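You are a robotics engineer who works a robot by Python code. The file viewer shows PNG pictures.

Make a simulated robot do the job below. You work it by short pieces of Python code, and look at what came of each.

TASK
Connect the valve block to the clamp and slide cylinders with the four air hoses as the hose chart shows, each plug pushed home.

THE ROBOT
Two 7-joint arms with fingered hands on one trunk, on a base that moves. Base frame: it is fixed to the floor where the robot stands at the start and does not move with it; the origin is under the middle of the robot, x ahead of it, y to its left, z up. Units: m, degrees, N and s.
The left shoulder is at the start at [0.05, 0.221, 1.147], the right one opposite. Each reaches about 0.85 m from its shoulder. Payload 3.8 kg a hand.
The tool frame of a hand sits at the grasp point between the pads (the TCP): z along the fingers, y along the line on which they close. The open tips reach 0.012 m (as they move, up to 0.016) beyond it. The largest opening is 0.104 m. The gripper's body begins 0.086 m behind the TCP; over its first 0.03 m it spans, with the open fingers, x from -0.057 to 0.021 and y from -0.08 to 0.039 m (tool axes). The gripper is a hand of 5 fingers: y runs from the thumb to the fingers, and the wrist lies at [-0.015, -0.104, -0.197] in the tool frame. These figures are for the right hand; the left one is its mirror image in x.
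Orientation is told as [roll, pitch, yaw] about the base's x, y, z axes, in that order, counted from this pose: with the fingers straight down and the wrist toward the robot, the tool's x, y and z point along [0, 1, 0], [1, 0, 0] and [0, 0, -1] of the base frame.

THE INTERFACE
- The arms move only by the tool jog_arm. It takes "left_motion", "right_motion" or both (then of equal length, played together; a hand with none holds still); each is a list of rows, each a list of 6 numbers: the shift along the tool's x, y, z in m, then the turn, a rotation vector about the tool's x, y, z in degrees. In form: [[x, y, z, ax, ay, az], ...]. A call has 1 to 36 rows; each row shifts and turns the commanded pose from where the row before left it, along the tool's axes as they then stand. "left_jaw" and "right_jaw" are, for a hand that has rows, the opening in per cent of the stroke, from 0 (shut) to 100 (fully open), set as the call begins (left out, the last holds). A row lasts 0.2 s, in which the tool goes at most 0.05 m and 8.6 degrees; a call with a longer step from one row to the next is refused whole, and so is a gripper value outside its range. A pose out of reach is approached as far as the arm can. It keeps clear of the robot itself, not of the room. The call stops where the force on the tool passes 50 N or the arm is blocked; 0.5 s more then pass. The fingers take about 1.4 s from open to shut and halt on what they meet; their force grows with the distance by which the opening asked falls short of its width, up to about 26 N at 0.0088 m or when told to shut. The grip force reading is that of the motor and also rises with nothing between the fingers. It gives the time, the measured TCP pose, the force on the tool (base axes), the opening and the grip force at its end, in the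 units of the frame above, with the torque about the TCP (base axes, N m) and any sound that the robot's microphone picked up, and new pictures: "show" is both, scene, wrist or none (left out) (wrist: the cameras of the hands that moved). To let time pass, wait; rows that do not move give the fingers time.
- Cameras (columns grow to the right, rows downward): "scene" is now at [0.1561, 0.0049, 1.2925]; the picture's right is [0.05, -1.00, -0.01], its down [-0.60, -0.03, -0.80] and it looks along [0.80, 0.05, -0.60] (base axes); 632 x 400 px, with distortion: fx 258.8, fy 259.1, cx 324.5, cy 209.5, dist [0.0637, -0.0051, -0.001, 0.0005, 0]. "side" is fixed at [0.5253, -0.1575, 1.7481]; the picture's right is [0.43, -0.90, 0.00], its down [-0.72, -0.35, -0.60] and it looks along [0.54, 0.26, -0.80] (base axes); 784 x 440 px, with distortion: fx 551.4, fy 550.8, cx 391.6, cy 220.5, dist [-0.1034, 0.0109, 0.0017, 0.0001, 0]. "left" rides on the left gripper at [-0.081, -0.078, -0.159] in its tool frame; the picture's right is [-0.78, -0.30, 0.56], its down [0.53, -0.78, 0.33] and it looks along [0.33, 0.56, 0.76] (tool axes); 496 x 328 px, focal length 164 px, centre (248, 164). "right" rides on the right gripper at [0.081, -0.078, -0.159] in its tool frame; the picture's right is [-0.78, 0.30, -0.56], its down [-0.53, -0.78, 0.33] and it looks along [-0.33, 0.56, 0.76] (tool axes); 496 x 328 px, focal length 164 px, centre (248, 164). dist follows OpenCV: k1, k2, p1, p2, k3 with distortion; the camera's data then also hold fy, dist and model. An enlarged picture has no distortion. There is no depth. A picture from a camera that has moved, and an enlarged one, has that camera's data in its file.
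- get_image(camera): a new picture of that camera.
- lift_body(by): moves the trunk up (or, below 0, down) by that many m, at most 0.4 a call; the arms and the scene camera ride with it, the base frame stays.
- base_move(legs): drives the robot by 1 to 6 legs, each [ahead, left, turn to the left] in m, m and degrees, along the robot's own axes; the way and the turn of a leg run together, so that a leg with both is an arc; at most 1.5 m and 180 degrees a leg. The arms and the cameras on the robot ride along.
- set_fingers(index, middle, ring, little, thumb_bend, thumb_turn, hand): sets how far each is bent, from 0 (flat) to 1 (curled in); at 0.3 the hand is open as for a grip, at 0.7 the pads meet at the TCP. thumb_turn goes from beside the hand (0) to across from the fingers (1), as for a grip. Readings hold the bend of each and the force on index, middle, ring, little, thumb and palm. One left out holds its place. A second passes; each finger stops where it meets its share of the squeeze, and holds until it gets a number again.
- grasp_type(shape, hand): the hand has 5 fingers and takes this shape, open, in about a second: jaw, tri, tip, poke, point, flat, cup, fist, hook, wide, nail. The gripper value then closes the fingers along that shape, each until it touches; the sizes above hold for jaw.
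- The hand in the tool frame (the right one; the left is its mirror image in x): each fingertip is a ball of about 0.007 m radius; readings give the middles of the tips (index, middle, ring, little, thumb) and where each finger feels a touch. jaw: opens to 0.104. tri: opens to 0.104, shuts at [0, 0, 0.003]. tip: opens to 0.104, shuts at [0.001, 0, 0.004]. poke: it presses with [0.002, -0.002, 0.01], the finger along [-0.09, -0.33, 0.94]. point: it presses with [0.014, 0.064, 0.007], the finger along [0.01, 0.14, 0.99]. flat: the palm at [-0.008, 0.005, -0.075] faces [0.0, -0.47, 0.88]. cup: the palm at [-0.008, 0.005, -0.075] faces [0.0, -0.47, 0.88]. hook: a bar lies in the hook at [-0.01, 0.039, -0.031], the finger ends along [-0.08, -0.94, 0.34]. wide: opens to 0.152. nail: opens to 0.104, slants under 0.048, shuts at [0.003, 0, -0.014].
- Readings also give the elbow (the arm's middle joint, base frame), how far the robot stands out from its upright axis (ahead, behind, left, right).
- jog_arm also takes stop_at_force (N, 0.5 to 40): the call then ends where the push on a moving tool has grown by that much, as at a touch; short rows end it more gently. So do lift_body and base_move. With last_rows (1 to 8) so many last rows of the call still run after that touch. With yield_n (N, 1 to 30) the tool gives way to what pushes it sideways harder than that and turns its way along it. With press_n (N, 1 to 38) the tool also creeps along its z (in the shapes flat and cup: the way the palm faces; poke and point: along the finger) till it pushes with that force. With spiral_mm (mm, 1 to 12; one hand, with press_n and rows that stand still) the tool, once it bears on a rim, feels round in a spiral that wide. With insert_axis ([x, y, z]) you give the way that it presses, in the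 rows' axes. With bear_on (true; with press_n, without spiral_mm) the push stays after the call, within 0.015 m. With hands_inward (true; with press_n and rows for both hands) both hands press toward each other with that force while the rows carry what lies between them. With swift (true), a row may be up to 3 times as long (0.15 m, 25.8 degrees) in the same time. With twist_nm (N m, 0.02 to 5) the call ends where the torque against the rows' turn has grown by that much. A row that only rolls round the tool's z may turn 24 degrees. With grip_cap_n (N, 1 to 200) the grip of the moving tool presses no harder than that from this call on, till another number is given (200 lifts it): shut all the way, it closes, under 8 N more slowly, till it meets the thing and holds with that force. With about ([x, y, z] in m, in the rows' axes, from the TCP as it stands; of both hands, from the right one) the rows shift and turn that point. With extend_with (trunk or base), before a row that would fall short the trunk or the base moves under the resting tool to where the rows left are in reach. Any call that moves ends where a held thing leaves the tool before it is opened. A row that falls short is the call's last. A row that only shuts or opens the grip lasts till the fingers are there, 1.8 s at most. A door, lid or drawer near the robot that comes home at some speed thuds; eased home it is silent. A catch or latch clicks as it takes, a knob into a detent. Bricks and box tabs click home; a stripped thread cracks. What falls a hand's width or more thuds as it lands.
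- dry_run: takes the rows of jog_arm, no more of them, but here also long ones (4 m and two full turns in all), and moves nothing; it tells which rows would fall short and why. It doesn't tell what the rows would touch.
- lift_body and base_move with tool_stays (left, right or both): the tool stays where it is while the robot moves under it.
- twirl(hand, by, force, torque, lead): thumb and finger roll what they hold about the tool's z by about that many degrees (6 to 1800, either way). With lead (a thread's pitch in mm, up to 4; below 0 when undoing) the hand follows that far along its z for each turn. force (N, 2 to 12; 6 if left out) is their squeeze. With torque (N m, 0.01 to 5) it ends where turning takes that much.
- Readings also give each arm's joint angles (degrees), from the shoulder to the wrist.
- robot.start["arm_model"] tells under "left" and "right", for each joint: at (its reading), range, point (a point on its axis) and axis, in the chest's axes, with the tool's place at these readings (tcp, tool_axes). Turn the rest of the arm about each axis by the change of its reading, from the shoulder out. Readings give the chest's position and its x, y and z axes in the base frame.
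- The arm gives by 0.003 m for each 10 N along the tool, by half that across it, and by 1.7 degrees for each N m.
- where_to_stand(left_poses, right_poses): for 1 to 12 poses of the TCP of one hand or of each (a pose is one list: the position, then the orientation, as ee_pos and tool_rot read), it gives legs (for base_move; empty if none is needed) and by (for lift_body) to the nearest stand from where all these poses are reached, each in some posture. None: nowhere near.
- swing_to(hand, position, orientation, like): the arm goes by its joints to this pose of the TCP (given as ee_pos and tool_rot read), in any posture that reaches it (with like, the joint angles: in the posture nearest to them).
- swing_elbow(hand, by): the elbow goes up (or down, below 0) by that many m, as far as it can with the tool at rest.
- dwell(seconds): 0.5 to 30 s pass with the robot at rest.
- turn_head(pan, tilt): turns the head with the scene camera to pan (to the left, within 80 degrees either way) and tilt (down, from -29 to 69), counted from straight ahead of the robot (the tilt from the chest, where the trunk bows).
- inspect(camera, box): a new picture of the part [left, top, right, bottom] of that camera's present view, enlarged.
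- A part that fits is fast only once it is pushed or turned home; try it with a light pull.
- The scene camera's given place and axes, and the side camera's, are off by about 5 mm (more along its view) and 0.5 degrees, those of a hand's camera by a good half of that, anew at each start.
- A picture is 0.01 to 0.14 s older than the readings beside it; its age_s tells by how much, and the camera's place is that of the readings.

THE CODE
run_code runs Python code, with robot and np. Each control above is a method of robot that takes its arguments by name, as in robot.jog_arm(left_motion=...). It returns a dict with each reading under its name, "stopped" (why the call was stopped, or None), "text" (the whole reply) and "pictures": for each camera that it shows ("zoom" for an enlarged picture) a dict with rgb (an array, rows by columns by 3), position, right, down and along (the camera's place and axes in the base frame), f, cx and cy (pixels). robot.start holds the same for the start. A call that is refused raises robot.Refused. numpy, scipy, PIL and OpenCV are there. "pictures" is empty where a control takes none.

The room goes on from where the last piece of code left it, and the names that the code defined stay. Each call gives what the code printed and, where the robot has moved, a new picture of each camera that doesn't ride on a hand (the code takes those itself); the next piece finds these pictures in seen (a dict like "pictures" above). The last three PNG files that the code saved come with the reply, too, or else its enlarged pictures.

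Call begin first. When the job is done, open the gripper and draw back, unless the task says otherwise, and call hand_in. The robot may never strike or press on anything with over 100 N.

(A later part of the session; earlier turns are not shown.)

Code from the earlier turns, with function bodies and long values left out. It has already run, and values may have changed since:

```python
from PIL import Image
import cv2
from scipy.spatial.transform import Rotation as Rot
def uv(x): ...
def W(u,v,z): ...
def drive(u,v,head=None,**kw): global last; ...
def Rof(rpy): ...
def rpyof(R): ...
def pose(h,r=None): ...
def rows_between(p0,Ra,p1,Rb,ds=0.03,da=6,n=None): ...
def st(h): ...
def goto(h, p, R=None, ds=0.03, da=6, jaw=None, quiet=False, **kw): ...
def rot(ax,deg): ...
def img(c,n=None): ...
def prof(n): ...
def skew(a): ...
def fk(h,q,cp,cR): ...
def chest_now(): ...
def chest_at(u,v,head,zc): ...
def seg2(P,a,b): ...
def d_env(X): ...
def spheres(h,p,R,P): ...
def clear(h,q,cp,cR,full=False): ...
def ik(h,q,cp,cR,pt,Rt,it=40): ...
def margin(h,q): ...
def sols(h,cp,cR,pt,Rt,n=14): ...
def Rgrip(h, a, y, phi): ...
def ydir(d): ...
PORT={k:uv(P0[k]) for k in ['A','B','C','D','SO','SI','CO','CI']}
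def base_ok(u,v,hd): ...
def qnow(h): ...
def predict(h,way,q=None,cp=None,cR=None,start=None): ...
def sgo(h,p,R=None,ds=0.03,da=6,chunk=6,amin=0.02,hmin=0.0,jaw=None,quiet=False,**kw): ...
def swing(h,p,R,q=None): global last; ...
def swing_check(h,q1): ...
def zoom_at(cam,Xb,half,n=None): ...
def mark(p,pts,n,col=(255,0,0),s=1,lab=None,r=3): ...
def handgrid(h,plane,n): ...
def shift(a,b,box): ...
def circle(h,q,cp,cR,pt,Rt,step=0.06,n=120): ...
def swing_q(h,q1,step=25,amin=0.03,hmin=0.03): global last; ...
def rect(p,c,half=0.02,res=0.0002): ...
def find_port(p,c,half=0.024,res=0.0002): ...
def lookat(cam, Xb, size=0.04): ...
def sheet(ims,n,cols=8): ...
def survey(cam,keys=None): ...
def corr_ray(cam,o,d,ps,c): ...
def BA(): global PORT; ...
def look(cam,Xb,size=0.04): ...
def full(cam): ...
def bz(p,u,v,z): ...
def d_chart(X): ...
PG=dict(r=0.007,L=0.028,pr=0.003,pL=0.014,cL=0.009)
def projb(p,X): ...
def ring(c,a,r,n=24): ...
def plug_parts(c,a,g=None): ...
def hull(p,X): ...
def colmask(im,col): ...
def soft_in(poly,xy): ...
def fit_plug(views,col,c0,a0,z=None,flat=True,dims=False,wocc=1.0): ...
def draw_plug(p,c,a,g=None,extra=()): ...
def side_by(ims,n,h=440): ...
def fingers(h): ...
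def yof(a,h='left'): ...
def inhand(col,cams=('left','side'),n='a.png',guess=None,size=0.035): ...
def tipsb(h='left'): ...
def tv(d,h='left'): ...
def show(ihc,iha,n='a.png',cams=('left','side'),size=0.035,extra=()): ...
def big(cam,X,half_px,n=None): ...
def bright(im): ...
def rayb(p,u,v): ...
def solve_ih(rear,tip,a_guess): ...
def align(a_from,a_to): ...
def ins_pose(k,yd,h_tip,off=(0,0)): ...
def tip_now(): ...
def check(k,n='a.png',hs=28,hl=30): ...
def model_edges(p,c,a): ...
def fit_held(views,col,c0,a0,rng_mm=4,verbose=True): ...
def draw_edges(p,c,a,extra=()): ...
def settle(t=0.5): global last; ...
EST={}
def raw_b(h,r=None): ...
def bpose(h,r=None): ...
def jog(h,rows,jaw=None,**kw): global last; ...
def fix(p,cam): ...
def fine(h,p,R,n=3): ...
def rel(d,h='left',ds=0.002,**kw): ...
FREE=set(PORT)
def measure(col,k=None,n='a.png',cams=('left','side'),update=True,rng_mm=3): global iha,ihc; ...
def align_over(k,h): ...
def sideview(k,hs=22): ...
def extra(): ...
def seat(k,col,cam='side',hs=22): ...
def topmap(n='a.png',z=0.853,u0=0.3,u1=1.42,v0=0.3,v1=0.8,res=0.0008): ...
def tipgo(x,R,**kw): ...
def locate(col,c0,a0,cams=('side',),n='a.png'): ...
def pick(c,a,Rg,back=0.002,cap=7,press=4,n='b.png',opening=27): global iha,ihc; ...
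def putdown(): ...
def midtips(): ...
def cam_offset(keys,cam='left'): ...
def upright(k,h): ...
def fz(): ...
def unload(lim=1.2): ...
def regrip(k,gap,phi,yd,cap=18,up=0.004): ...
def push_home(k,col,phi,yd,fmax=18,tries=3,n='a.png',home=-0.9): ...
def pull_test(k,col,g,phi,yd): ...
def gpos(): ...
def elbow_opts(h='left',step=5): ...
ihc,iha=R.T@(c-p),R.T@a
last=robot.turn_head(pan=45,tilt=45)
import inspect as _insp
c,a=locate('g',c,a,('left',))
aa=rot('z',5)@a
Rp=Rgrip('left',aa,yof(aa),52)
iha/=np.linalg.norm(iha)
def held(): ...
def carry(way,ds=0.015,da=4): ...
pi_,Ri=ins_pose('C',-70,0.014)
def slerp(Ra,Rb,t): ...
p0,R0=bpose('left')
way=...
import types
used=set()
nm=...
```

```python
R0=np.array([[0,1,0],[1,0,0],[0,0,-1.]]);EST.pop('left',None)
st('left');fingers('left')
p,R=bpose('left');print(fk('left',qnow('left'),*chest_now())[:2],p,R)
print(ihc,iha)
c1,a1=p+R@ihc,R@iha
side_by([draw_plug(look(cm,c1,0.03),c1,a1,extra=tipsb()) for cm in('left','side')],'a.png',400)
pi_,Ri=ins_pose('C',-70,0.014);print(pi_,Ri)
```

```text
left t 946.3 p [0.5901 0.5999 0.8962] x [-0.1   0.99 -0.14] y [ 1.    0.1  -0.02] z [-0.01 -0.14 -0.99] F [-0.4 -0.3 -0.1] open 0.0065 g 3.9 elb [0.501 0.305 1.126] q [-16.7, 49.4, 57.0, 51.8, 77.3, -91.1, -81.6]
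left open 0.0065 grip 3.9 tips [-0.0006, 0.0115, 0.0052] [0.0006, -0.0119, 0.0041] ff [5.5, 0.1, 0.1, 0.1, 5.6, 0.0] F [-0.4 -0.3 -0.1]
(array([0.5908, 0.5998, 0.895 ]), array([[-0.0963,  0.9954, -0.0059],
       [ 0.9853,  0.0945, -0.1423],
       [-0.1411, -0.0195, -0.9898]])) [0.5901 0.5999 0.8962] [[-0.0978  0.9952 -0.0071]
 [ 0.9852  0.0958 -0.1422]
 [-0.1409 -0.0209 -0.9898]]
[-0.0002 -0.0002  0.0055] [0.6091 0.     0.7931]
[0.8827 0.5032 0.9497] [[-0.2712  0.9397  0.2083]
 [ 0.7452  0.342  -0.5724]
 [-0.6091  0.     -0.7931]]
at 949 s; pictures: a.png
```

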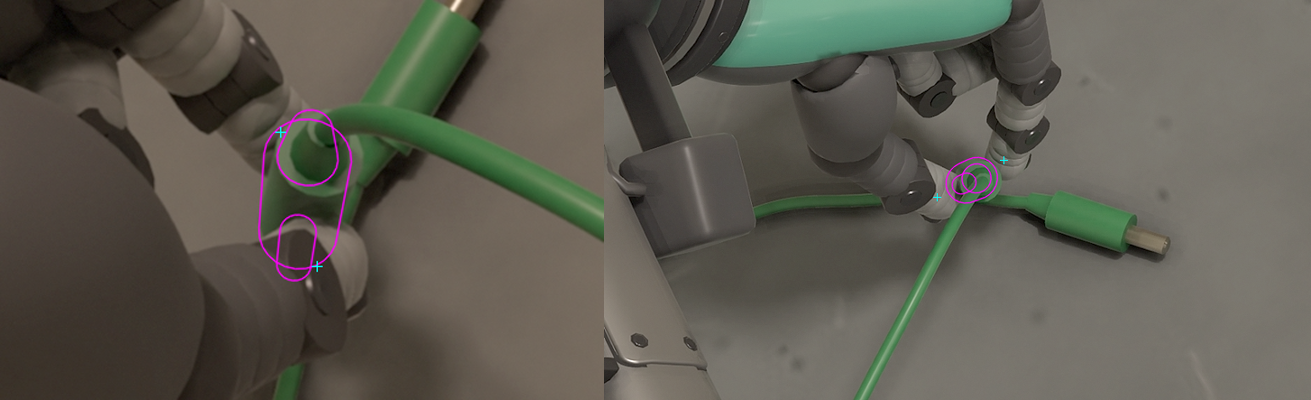

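```python
pA,RA=bpose('left')
way=[((0.66,0.52,0.93),slerp(RA,Ri,0.3)),((0.78,0.455,0.985),slerp(RA,Ri,0.8)),((0.85,0.46,0.985),Ri),(pi_+[0,0,0.025],Ri)]
pr=predict('left',way);print(pr)
assert pr['ok'] and pr['arm'][0]>0.03
carry(way)
goto('left',pi_,Ri,ds=0.005,quiet=True);fine('left',pi_,Ri,2);settle();fingers('left')
vs=measure('g','C')
```

```text
{'ok': True, 'hand': (0.075, 'table', 8), 'arm': (0.108, 'wall', 25), 'margin': 17.7, 'q': array([  6.,  38.,  34.,  77.,  79., -90., -22.])}
left open 0.0065 grip 4.0 tips [-0.0006, 0.0115, 0.0052] [0.0006, -0.0119, 0.0041] ff [5.5, 0.0, 0.0, 0.0, 5.5, 0.0] F [0.2 1.  0.8]
left open 0.0066 grip 4.5 tips [-0.0006, 0.0115, 0.0052] [-0.0008, -0.0118, 0.0031] ff [5.8, 0.0, 0.0, 0.0, 5.8, 0.1] F [-0.7 -0.2  0.4]
left open 0.0063 grip 4.3 tips [-0.0006, 0.0115, 0.0052] [-0.0008, -0.0118, 0.0033] ff [5.7, 0.0, 0.0, 0.1, 5.5, 0.1] F [ 0.  -0.6 -0.7]
left open 0.0035 grip 4.2 tips [-0.0006, 0.0115, 0.0052] [-0.0008, -0.0118, 0.0033] ff [5.4, 0.0, 0.1, 0.1, 5.4, 0.1] F [ 0.8  0.  -0.1]
left open 0.006 grip 4.5 tips [-0.0006, 0.0115, 0.0052] [-0.0013, -0.0117, 0.0029] ff [5.5, 0.1, 0.0, 0.0, 5.6, 0.0] F [ 0.   0.  -0.1]
  cam off [1.  0.7 0.8] [('C', 0.12, [1.8, -1.2]), ('D', 0.31, [-0.9, -0.4]), ('B', 0.71, [-0.9, -1.3]), ('CO', 0.92, [-2.2, -0.6])]
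[(np.float64(3.22), [-1.5, -2.2, 4.4, 0.8, 0.4]), (np.float64(3.22), [-1.5, -2.3, 4.4, 0.7, 0.4]), (np.float64(3.24), [-1.7, -2.4, 4.8, 0.8, 0.5])]
in hand [-0.0042 -0.0024  0.003 ] [0.6305 0.0339 0.7754] axis [ 0.015  0.033 -0.999]
tip-port mm [-0.3 -1.4 19.5]
at 962 s; pictures: scene, side, a.png
```

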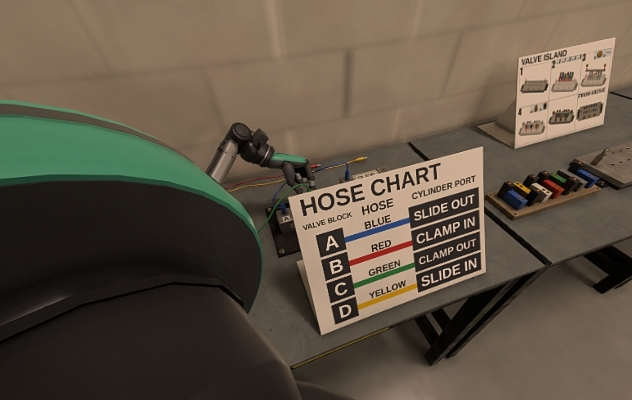

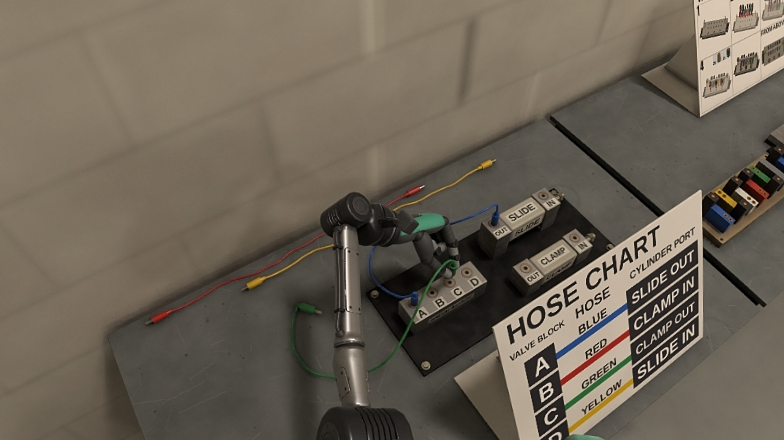

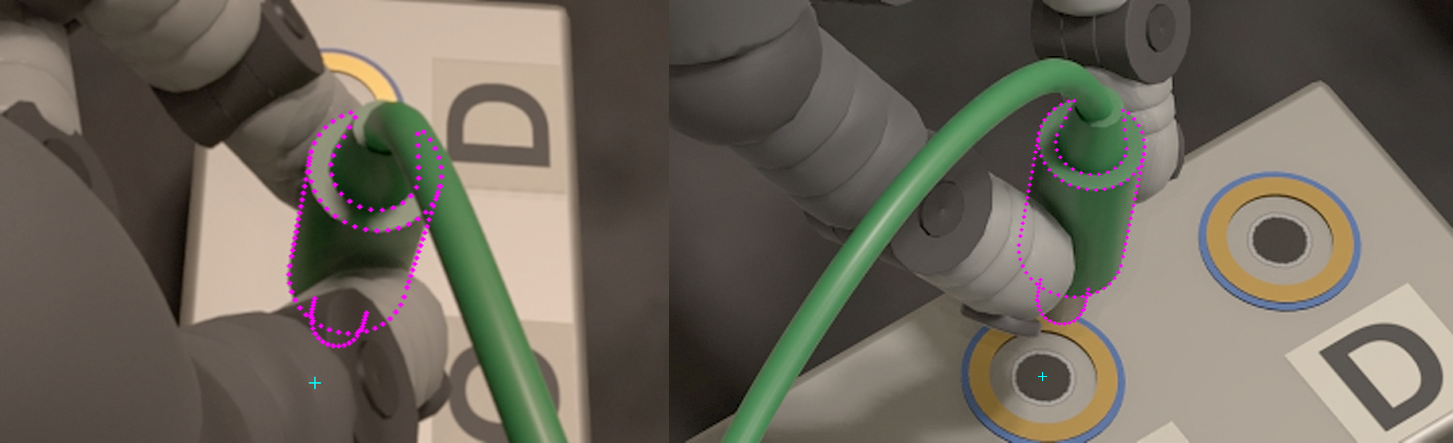

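```python
upright('C',.008);align_over('C',.004);settle();fingers('left')
i1=sideview('C');print(tip_now()[0]-PORT['C'])
p,R=bpose('left');c1,a1=p+R@ihc,R@iha
i2=draw_edges(big('left',c1,30),c1,a1,[PORT['C']])
side_by([i1,i2],'a.png',520)
```

```text
left open 0.0063 grip 4.0 tips [-0.0006, 0.0115, 0.0052] [-0.0013, -0.0117, 0.0029] ff [5.6, 0.0, 0.0, 0.0, 5.6, 0.0] F [-0.1 -0.4 -0.5]
[ 0.0001 -0.0004  0.0039]
at 967 s; pictures: scene, side, a.png
```

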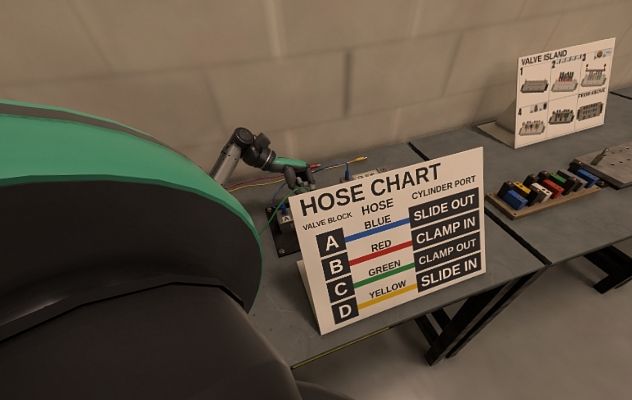

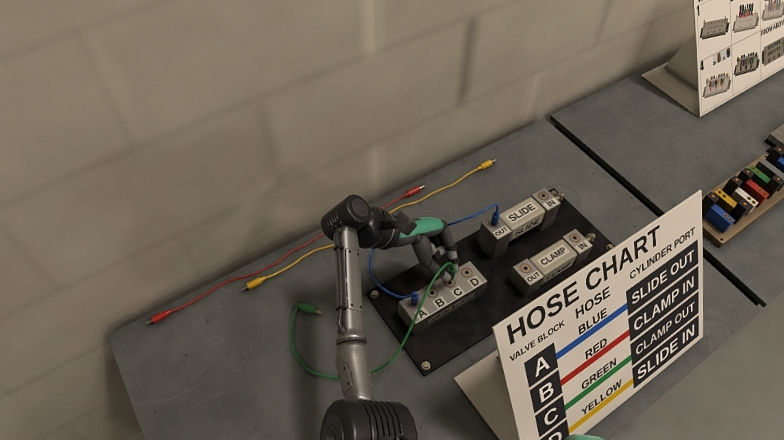

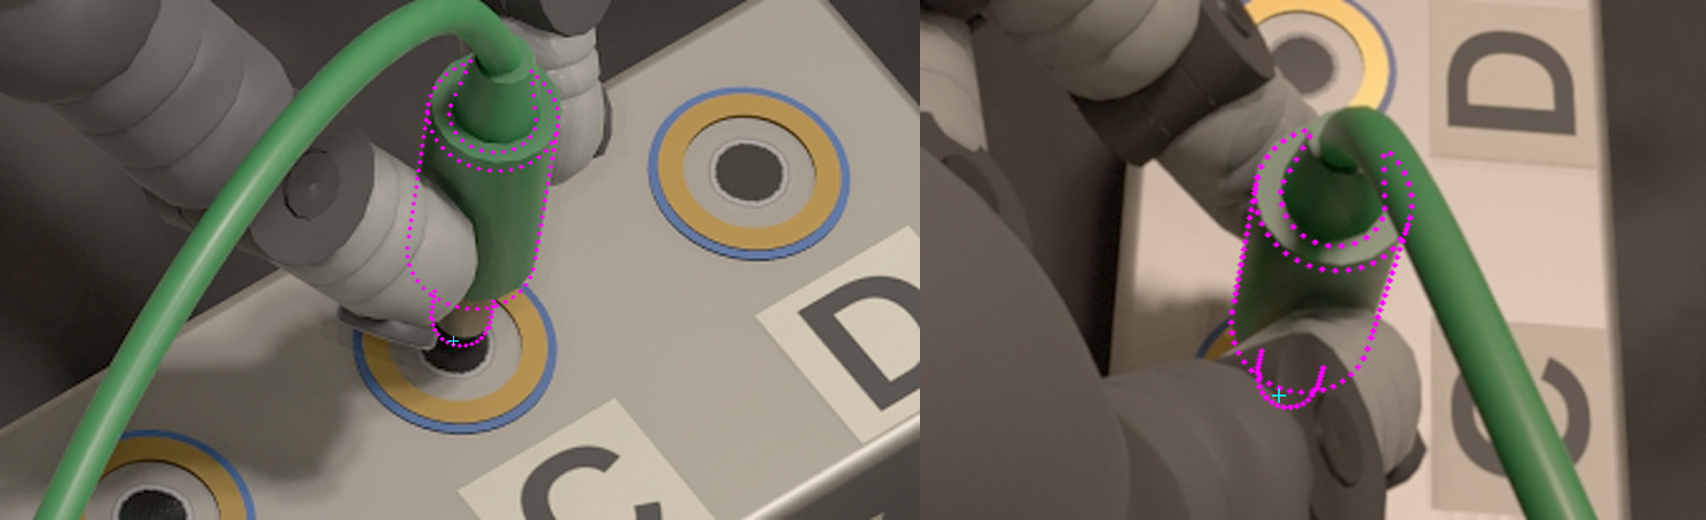

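```python
ims=[]
for i in range(4):
    r=rel([0,0,-.0035],ds=.0009,stop_at_force=4);extra();settle();print('tip',((tip_now()[0]-PORT['C'])*1000).round(1),'fz',fz())
    if i in(1,3) or r['stopped']: ims.append(sideview('C')[:,150:650])
    if r['stopped'] or fz()>4:break
fingers('left');g,im=seat('C','g');side_by(ims+[im[:,150:650]],'a.png')
```

```text
tip [ 0.1 -0.4  0.7] fz 0.2
tip [-0.1 -0.5 -2.8] fz 0.1
tip [-0.1 -0.3 -6.1] fz 4.5
left open 0.0049 grip 9.9 tips [-0.0009, 0.0094, 0.005] [-0.0015, -0.0099, 0.0034] ff [10.8, 0.0, 0.0, 0.1, 10.2, 0.0] F [-0.   0.6  4.5]
seat C gap mm 11.8 score 0.45
at 975 s; pictures: scene, side, a.png
```

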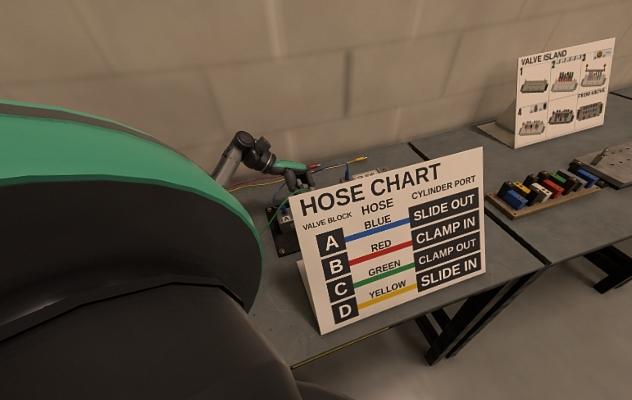

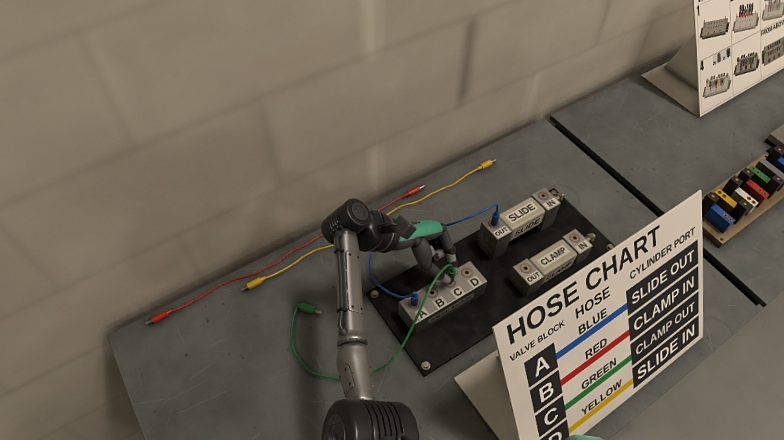

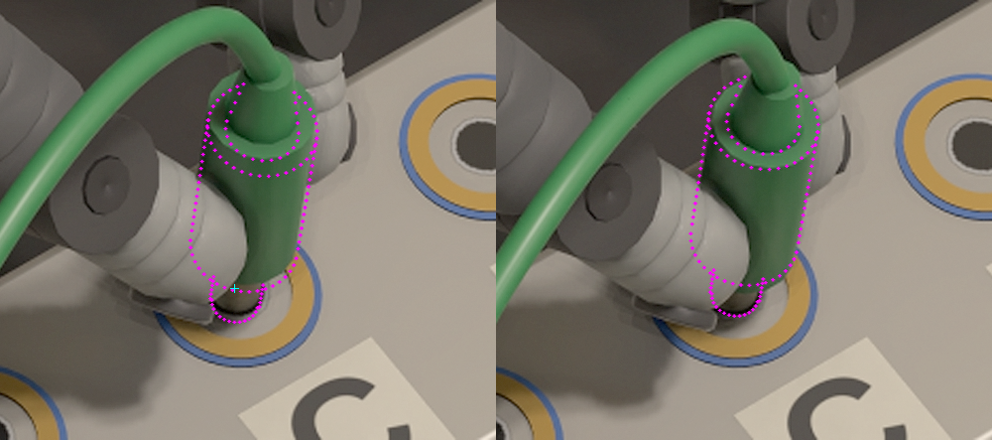

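```python
v1=big('side',PORT['C']+[0,0,0.015],20);v2=big('left',PORT['C']+[0,0,0.022],30)
cc=PORT['C']+[0,0,0.0118+PG['L']/2];dn=np.array([0,0,-1.])
c1,a1=fit_held([v2,v1],'g',cc,dn,2)
print(c1-PORT['C'],a1,'tip',((c1+a1*(PG['L']/2+PG['pL'])-PORT['C'])*1000).round(1),[(t-PORT['C']).round(4) for t in tipsb()])
side_by([v1['rgb'],v2['rgb']],'a.png',520);side_by([draw_edges(v,c1,a1,[PORT['C']]) for v in(v1,v2)],'b.png',520);fingers('left')
```

```text
[(np.float64(3.53), [-1.2, -2.3, 3.0, -0.6, -0.7]), (np.float64(3.53), [-1.3, -2.3, 3.0, -0.6, -0.8]), (np.float64(3.57), [-0.7, -1.4, 1.1, -0.7, -1.3])]
[-0.0012 -0.0023  0.028 ] [-0.0346 -0.0292 -0.999 ] tip [-2.2 -3.1  1.1] [array([0.0103, 0.0048, 0.0167]), array([-0.008 , -0.0012,  0.0189])]
left open 0.0049 grip 9.9 tips [-0.0009, 0.0094, 0.005] [-0.0015, -0.0099, 0.0034] ff [10.8, 0.0, 0.0, 0.1, 10.2, 0.0] F [-0.   0.6  4.5]
at 977 s; pictures: a.png, b.png
```

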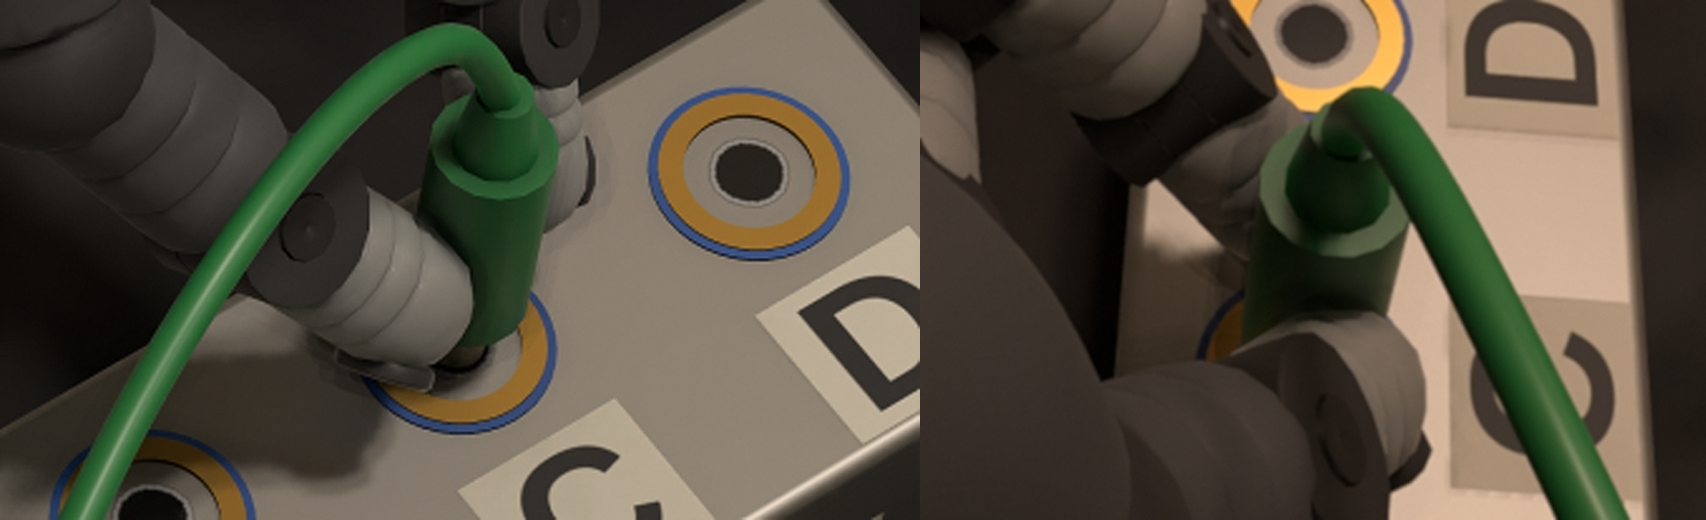

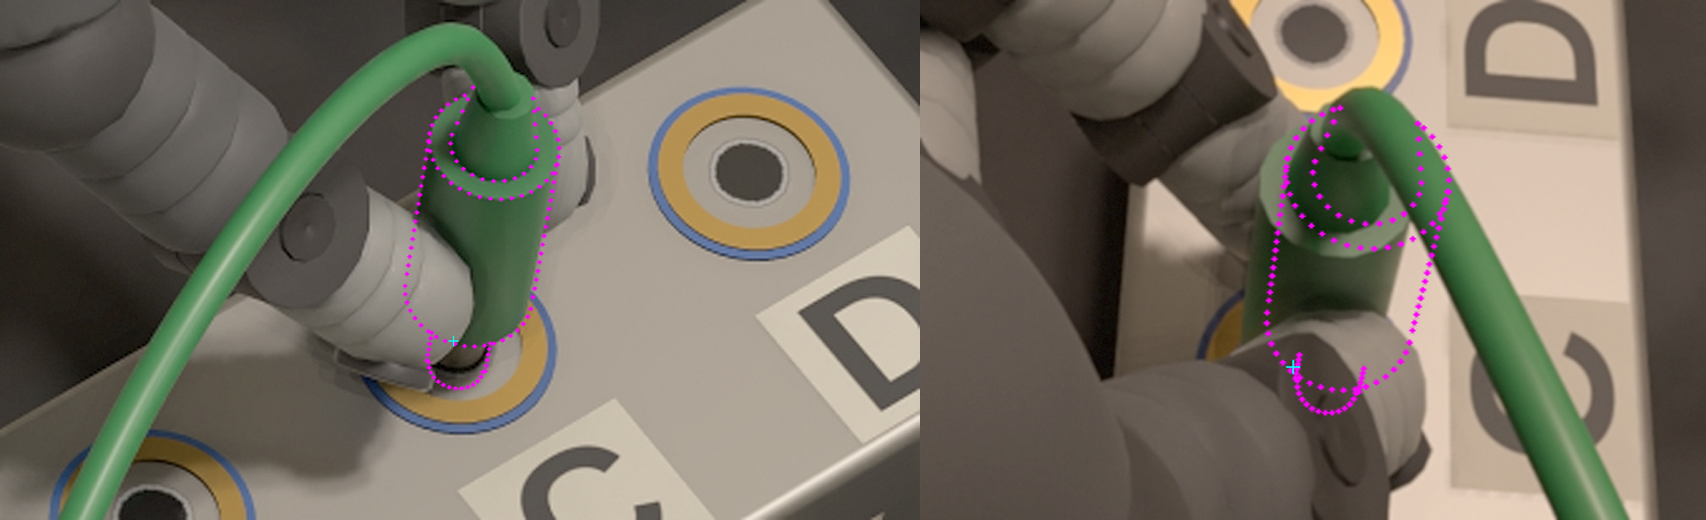

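```python
rel([0,0,0.004],ds=0.001);settle();fingers('left')
v1=big('side',PORT['C']+[0,0,0.015],20);v2=big('left',PORT['C']+[0,0,0.018],30)
def guide(v,k,hs=(0,0.0137,0.04)):
    im=bright(v['rgb']).copy()
    for h_ in np.arange(-0.002,0.045,0.002):
        q=projb(v,(PORT[k]+[0,0,h_])[None])[0];cv2.circle(im,(int(q[0]),int(q[1])),1,(255,0,255),-1)
    for j in PORT:
        th=np.linspace(0,2*np.pi,40)
        for q in projb(v,PORT[j]+0.0103*np.c_[np.cos(th),np.sin(th),0*th]):
            if abs(q).max()<3000:cv2.circle(im,(int(q[0]),int(q[1])),1,(0,255,255),-1)
    return im
side_by([guide(v1,'C'),guide(v2,'C')],'a.png',560)
```

```text
left open 0.0047 grip 4.2 tips [-0.0009, 0.0094, 0.005] [0.0011, -0.0125, 0.0033] ff [4.8, 0.0, 0.0, 0.1, 5.2, 0.0] F [-0.4 -0.3 -1.6]
at 981 s; pictures: scene, side, a.png
```

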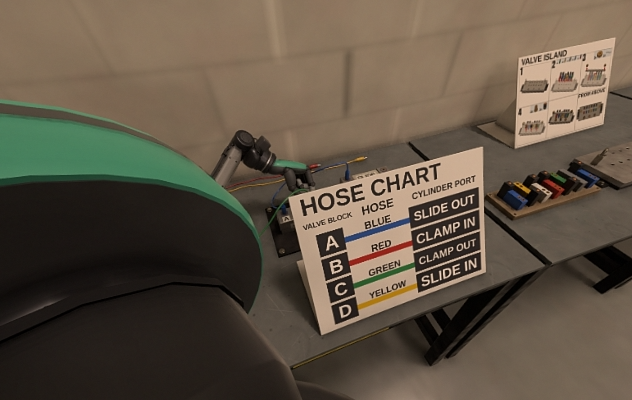

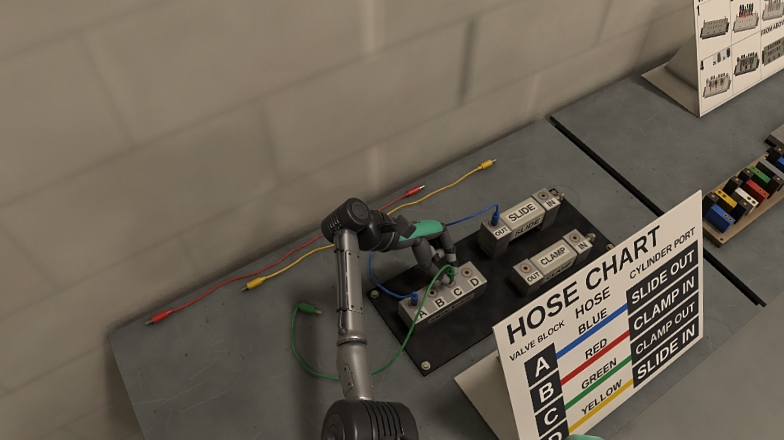

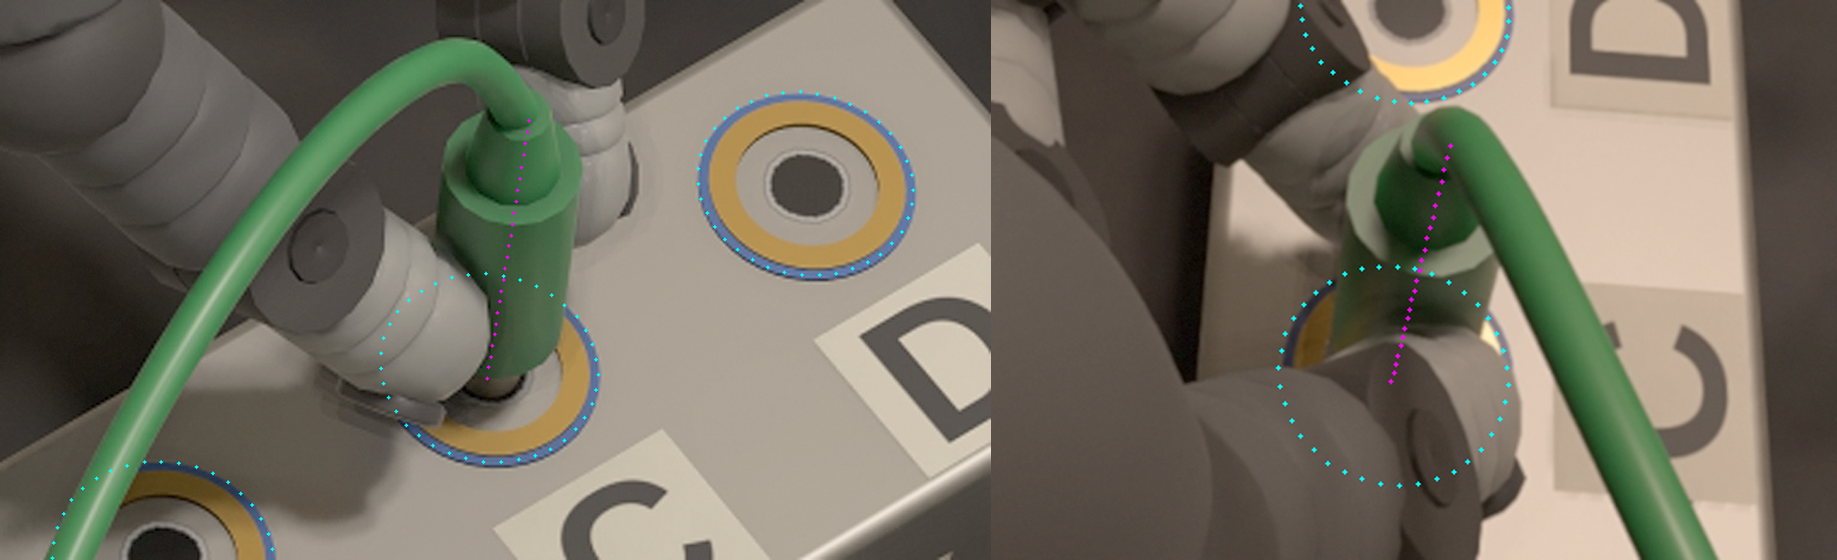

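```python
ims=[]
for i in range(4):
    r=rel([0,0,-.003 if i else -0.004],ds=.001,stop_at_force=6);extra();settle();print('tip',((tip_now()[0]-PORT['C'])*1000).round(1));fingers('left')
    g,im=seat('C','g');ims.append(im[:,170:620])
    if r['stopped'] or fz()>7 or g<6:break
side_by(ims,'a.png')
```

```text
tip [-0.6 -0.1 -6.1]
left open 0.005 grip 10.1 tips [-0.0008, 0.011, 0.0056] [-0.0018, -0.011, 0.0034] ff [10.4, 0.0, 0.0, 0.0, 10.2, 0.0] F [ 0.4 -0.1  3.4]
seat C gap mm 11.6 score 0.55
tip [-0.8 -0.  -8.4]
left open 0.005 grip 10.1 tips [-0.0008, 0.011, 0.0056] [-0.0018, -0.011, 0.0034] ff [10.5, 0.0, 0.1, 0.0, 10.1, 0.0] F [-0.5  1.   4.4]
seat C gap mm 7.0 score 0.48
tip [ -1.    0.  -10.9]
left open 0.005 grip 9.7 tips [-0.0008, 0.011, 0.0056] [-0.0018, -0.011, 0.0034] ff [10.7, 0.1, 0.0, 0.1, 10.6, 0.0] F [1.1 1.8 7. ]
seat C gap mm 6.6 score 0.46
tip [ -0.9   0.1 -13.2]
left open 0.0049 grip 9.8 tips [-0.0018, 0.0098, 0.0057] [-0.0018, -0.011, 0.0034] ff [11.3, 0.0, 0.0, 0.0, 11.4, 0.0] F [ 0.7  0.6 10. ]
seat C gap mm 6.0 score 0.55
at 992 s; pictures: scene, side, a.png
```

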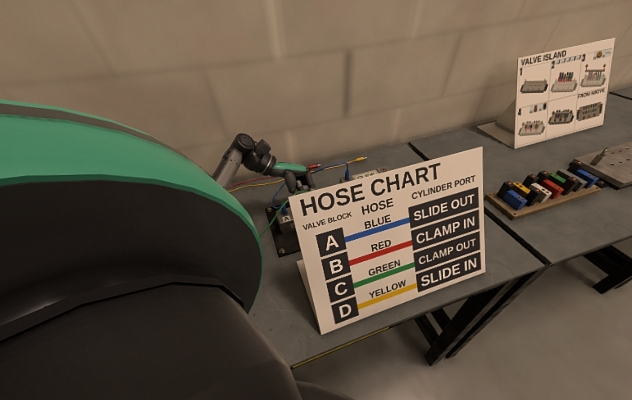

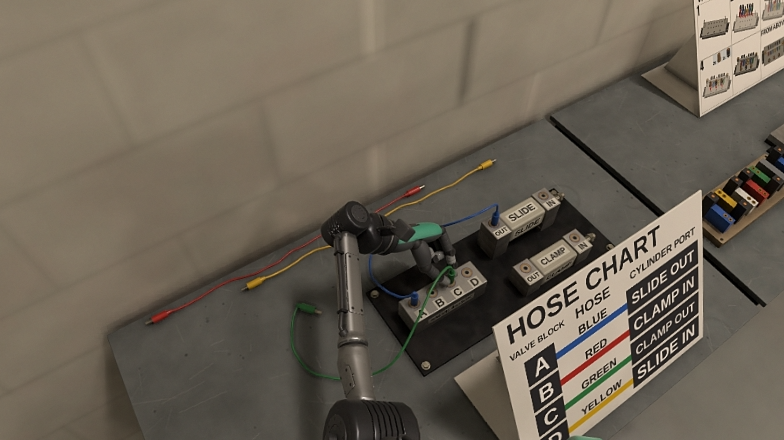

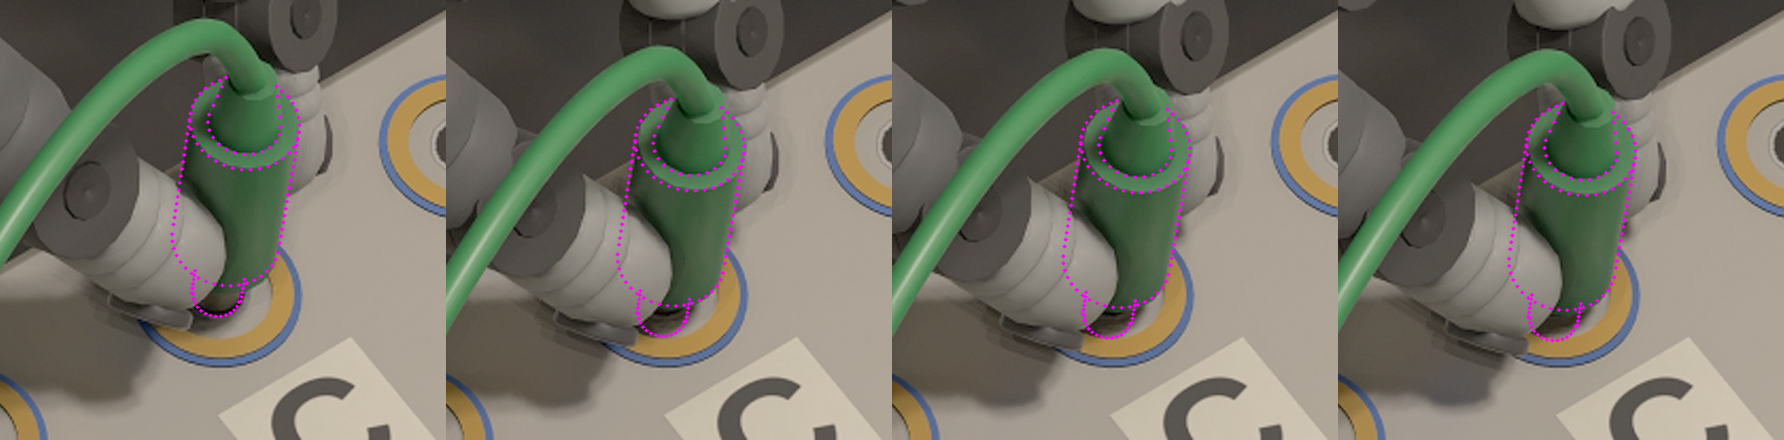

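```python
print(predict('left',[(PORT['C']+[0,0,0.027],Rgrip('left',[0,0,-1],ydir(-70),68))]))
g=push_home('C','g',68,-70,tries=2)
```

```text
{'ok': True, 'hand': (0.036, 'valve', 8), 'arm': (0.104, 'valve', 26), 'margin': 30.2, 'q': array([ -2.,  36.,  31.,  87.,  69., -79., -25.])}
seat C gap mm 5.0 score 0.68
left open 0.0045 grip 17.4 tips [-0.0014, 0.0083, 0.0053] [0.0005, -0.0118, 0.0032] ff [17.1, 0.0, 0.0, 0.0, 16.4, 0.0] F [ 0.6 -0.4 -0.3]
  push 4.2  push 7.9  push 10.6EXTRA {'heard': 'snap'}
  push 10.6  push 13.1  push 16.6
left open 0.0055 grip 18.1 tips [-0.0014, 0.0085, 0.0041] [-0.0008, -0.0119, 0.0014] ff [20.7, 0.0, 0.0, 0.1, 20.5, 0.1] F [ 0.8 -1.  16.6]
seat C gap mm 0.0 score 0.52
left open 0.0033 grip 17.6 tips [-0.0021, 0.0097, 0.005] [-0.0006, -0.0113, 0.0029] ff [17.5, 0.0, 0.1, 0.1, 17.8, 0.0] F [ 0.2  0.2 -0.3]
  push 3.0  push 7.9  push 12.7  push 17.1
left open 0.0039 grip 17.4 tips [-0.0016, 0.0086, 0.0031] [-0.0009, -0.0118, 0.0032] ff [20.8, 0.0, 0.0, 0.0, 21.7, 0.1] F [-1.  -4.3 17.1]
seat C gap mm -0.2 score 0.57
at 1040 s; pictures: scene, side, a.png
```

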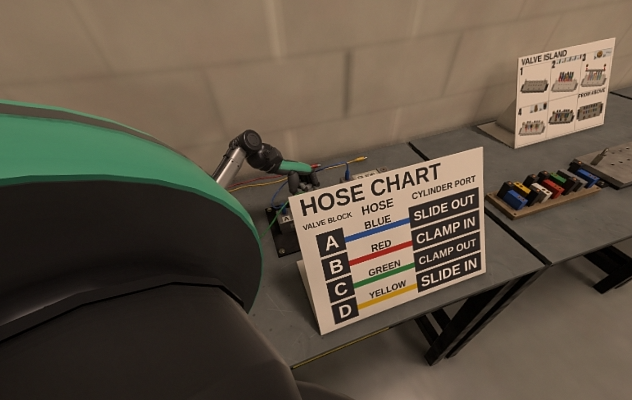

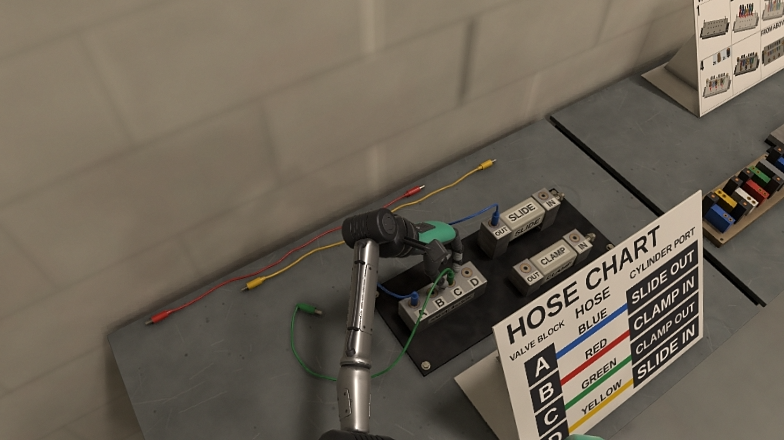

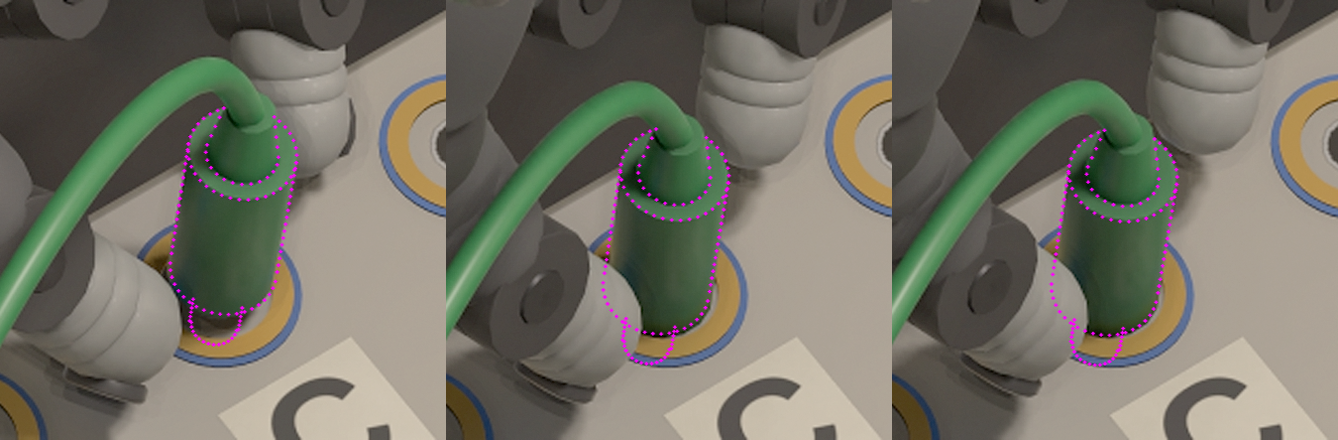

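```python
g,im=pull_test('C','g',g,68,-70);FREE.discard('C')
rel([-.005,.015,.07],ds=0.01)
st('left')
print(predict('left',[((0.72,0.60,1.03),Rgrip('left',[0,0,-1],ydir(-60),75))]))
sgo('left',(0.74,0.60,1.03),Rgrip('left',[0,0,-1],ydir(-60),75))
topmap('a.png',u0=0.38,u1=1.3,v0=0.33,v1=0.8)
Image.fromarray(img('left')['rgb']).resize((992,656)).save('b.png')
```

```text
left open 0.0094 grip 10.2 tips [-0.0013, 0.0107, 0.0036] [0.0007, -0.0116, 0.0025] ff [9.8, 0.1, 0.1, 0.0, 8.6, 0.0] F [ 1.  -0.2 -0.2]
  pull -2.7  pull -3.9
seat C gap mm -0.4 score 0.58
left t 1054.4 p [0.8781 0.5156 0.9963] x [-0.32  0.87 -0.37] y [0.94 0.34 0.  ] z [ 0.13 -0.35 -0.93] F [ 0.2 -0.6 -0.8] open 0.0223 g 0.0 elb [0.57  0.301 1.086] q [0.3, 41.5, 33.4, 89.2, 71.8, -85.4, -19.8]
{'ok': True, 'hand': (0.101, 'wall', 2), 'arm': (0.121, 'wall', 26), 'margin': 24.2, 'q': array([-11.,  46.,  58.,  83.,  72., -91., -30.])}
left t 1056.3 p [0.7398 0.6011 1.0299] x [-0.48  0.84 -0.26] y [0.87 0.5  0.  ] z [ 0.13 -0.22 -0.97] F [-0.1 -0.6 -0.4] open 0.0223 g 0.0 elb [0.525 0.307 1.109] q [-9.3, 46.7, 54.5, 83.0, 70.8, -89.6, -27.8]
   err 0.0011 0.1 [(0.101, 'wall', 2), (0.122, 'wall', 26)]
at 1057 s; pictures: scene, side, a.png, b.png
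```

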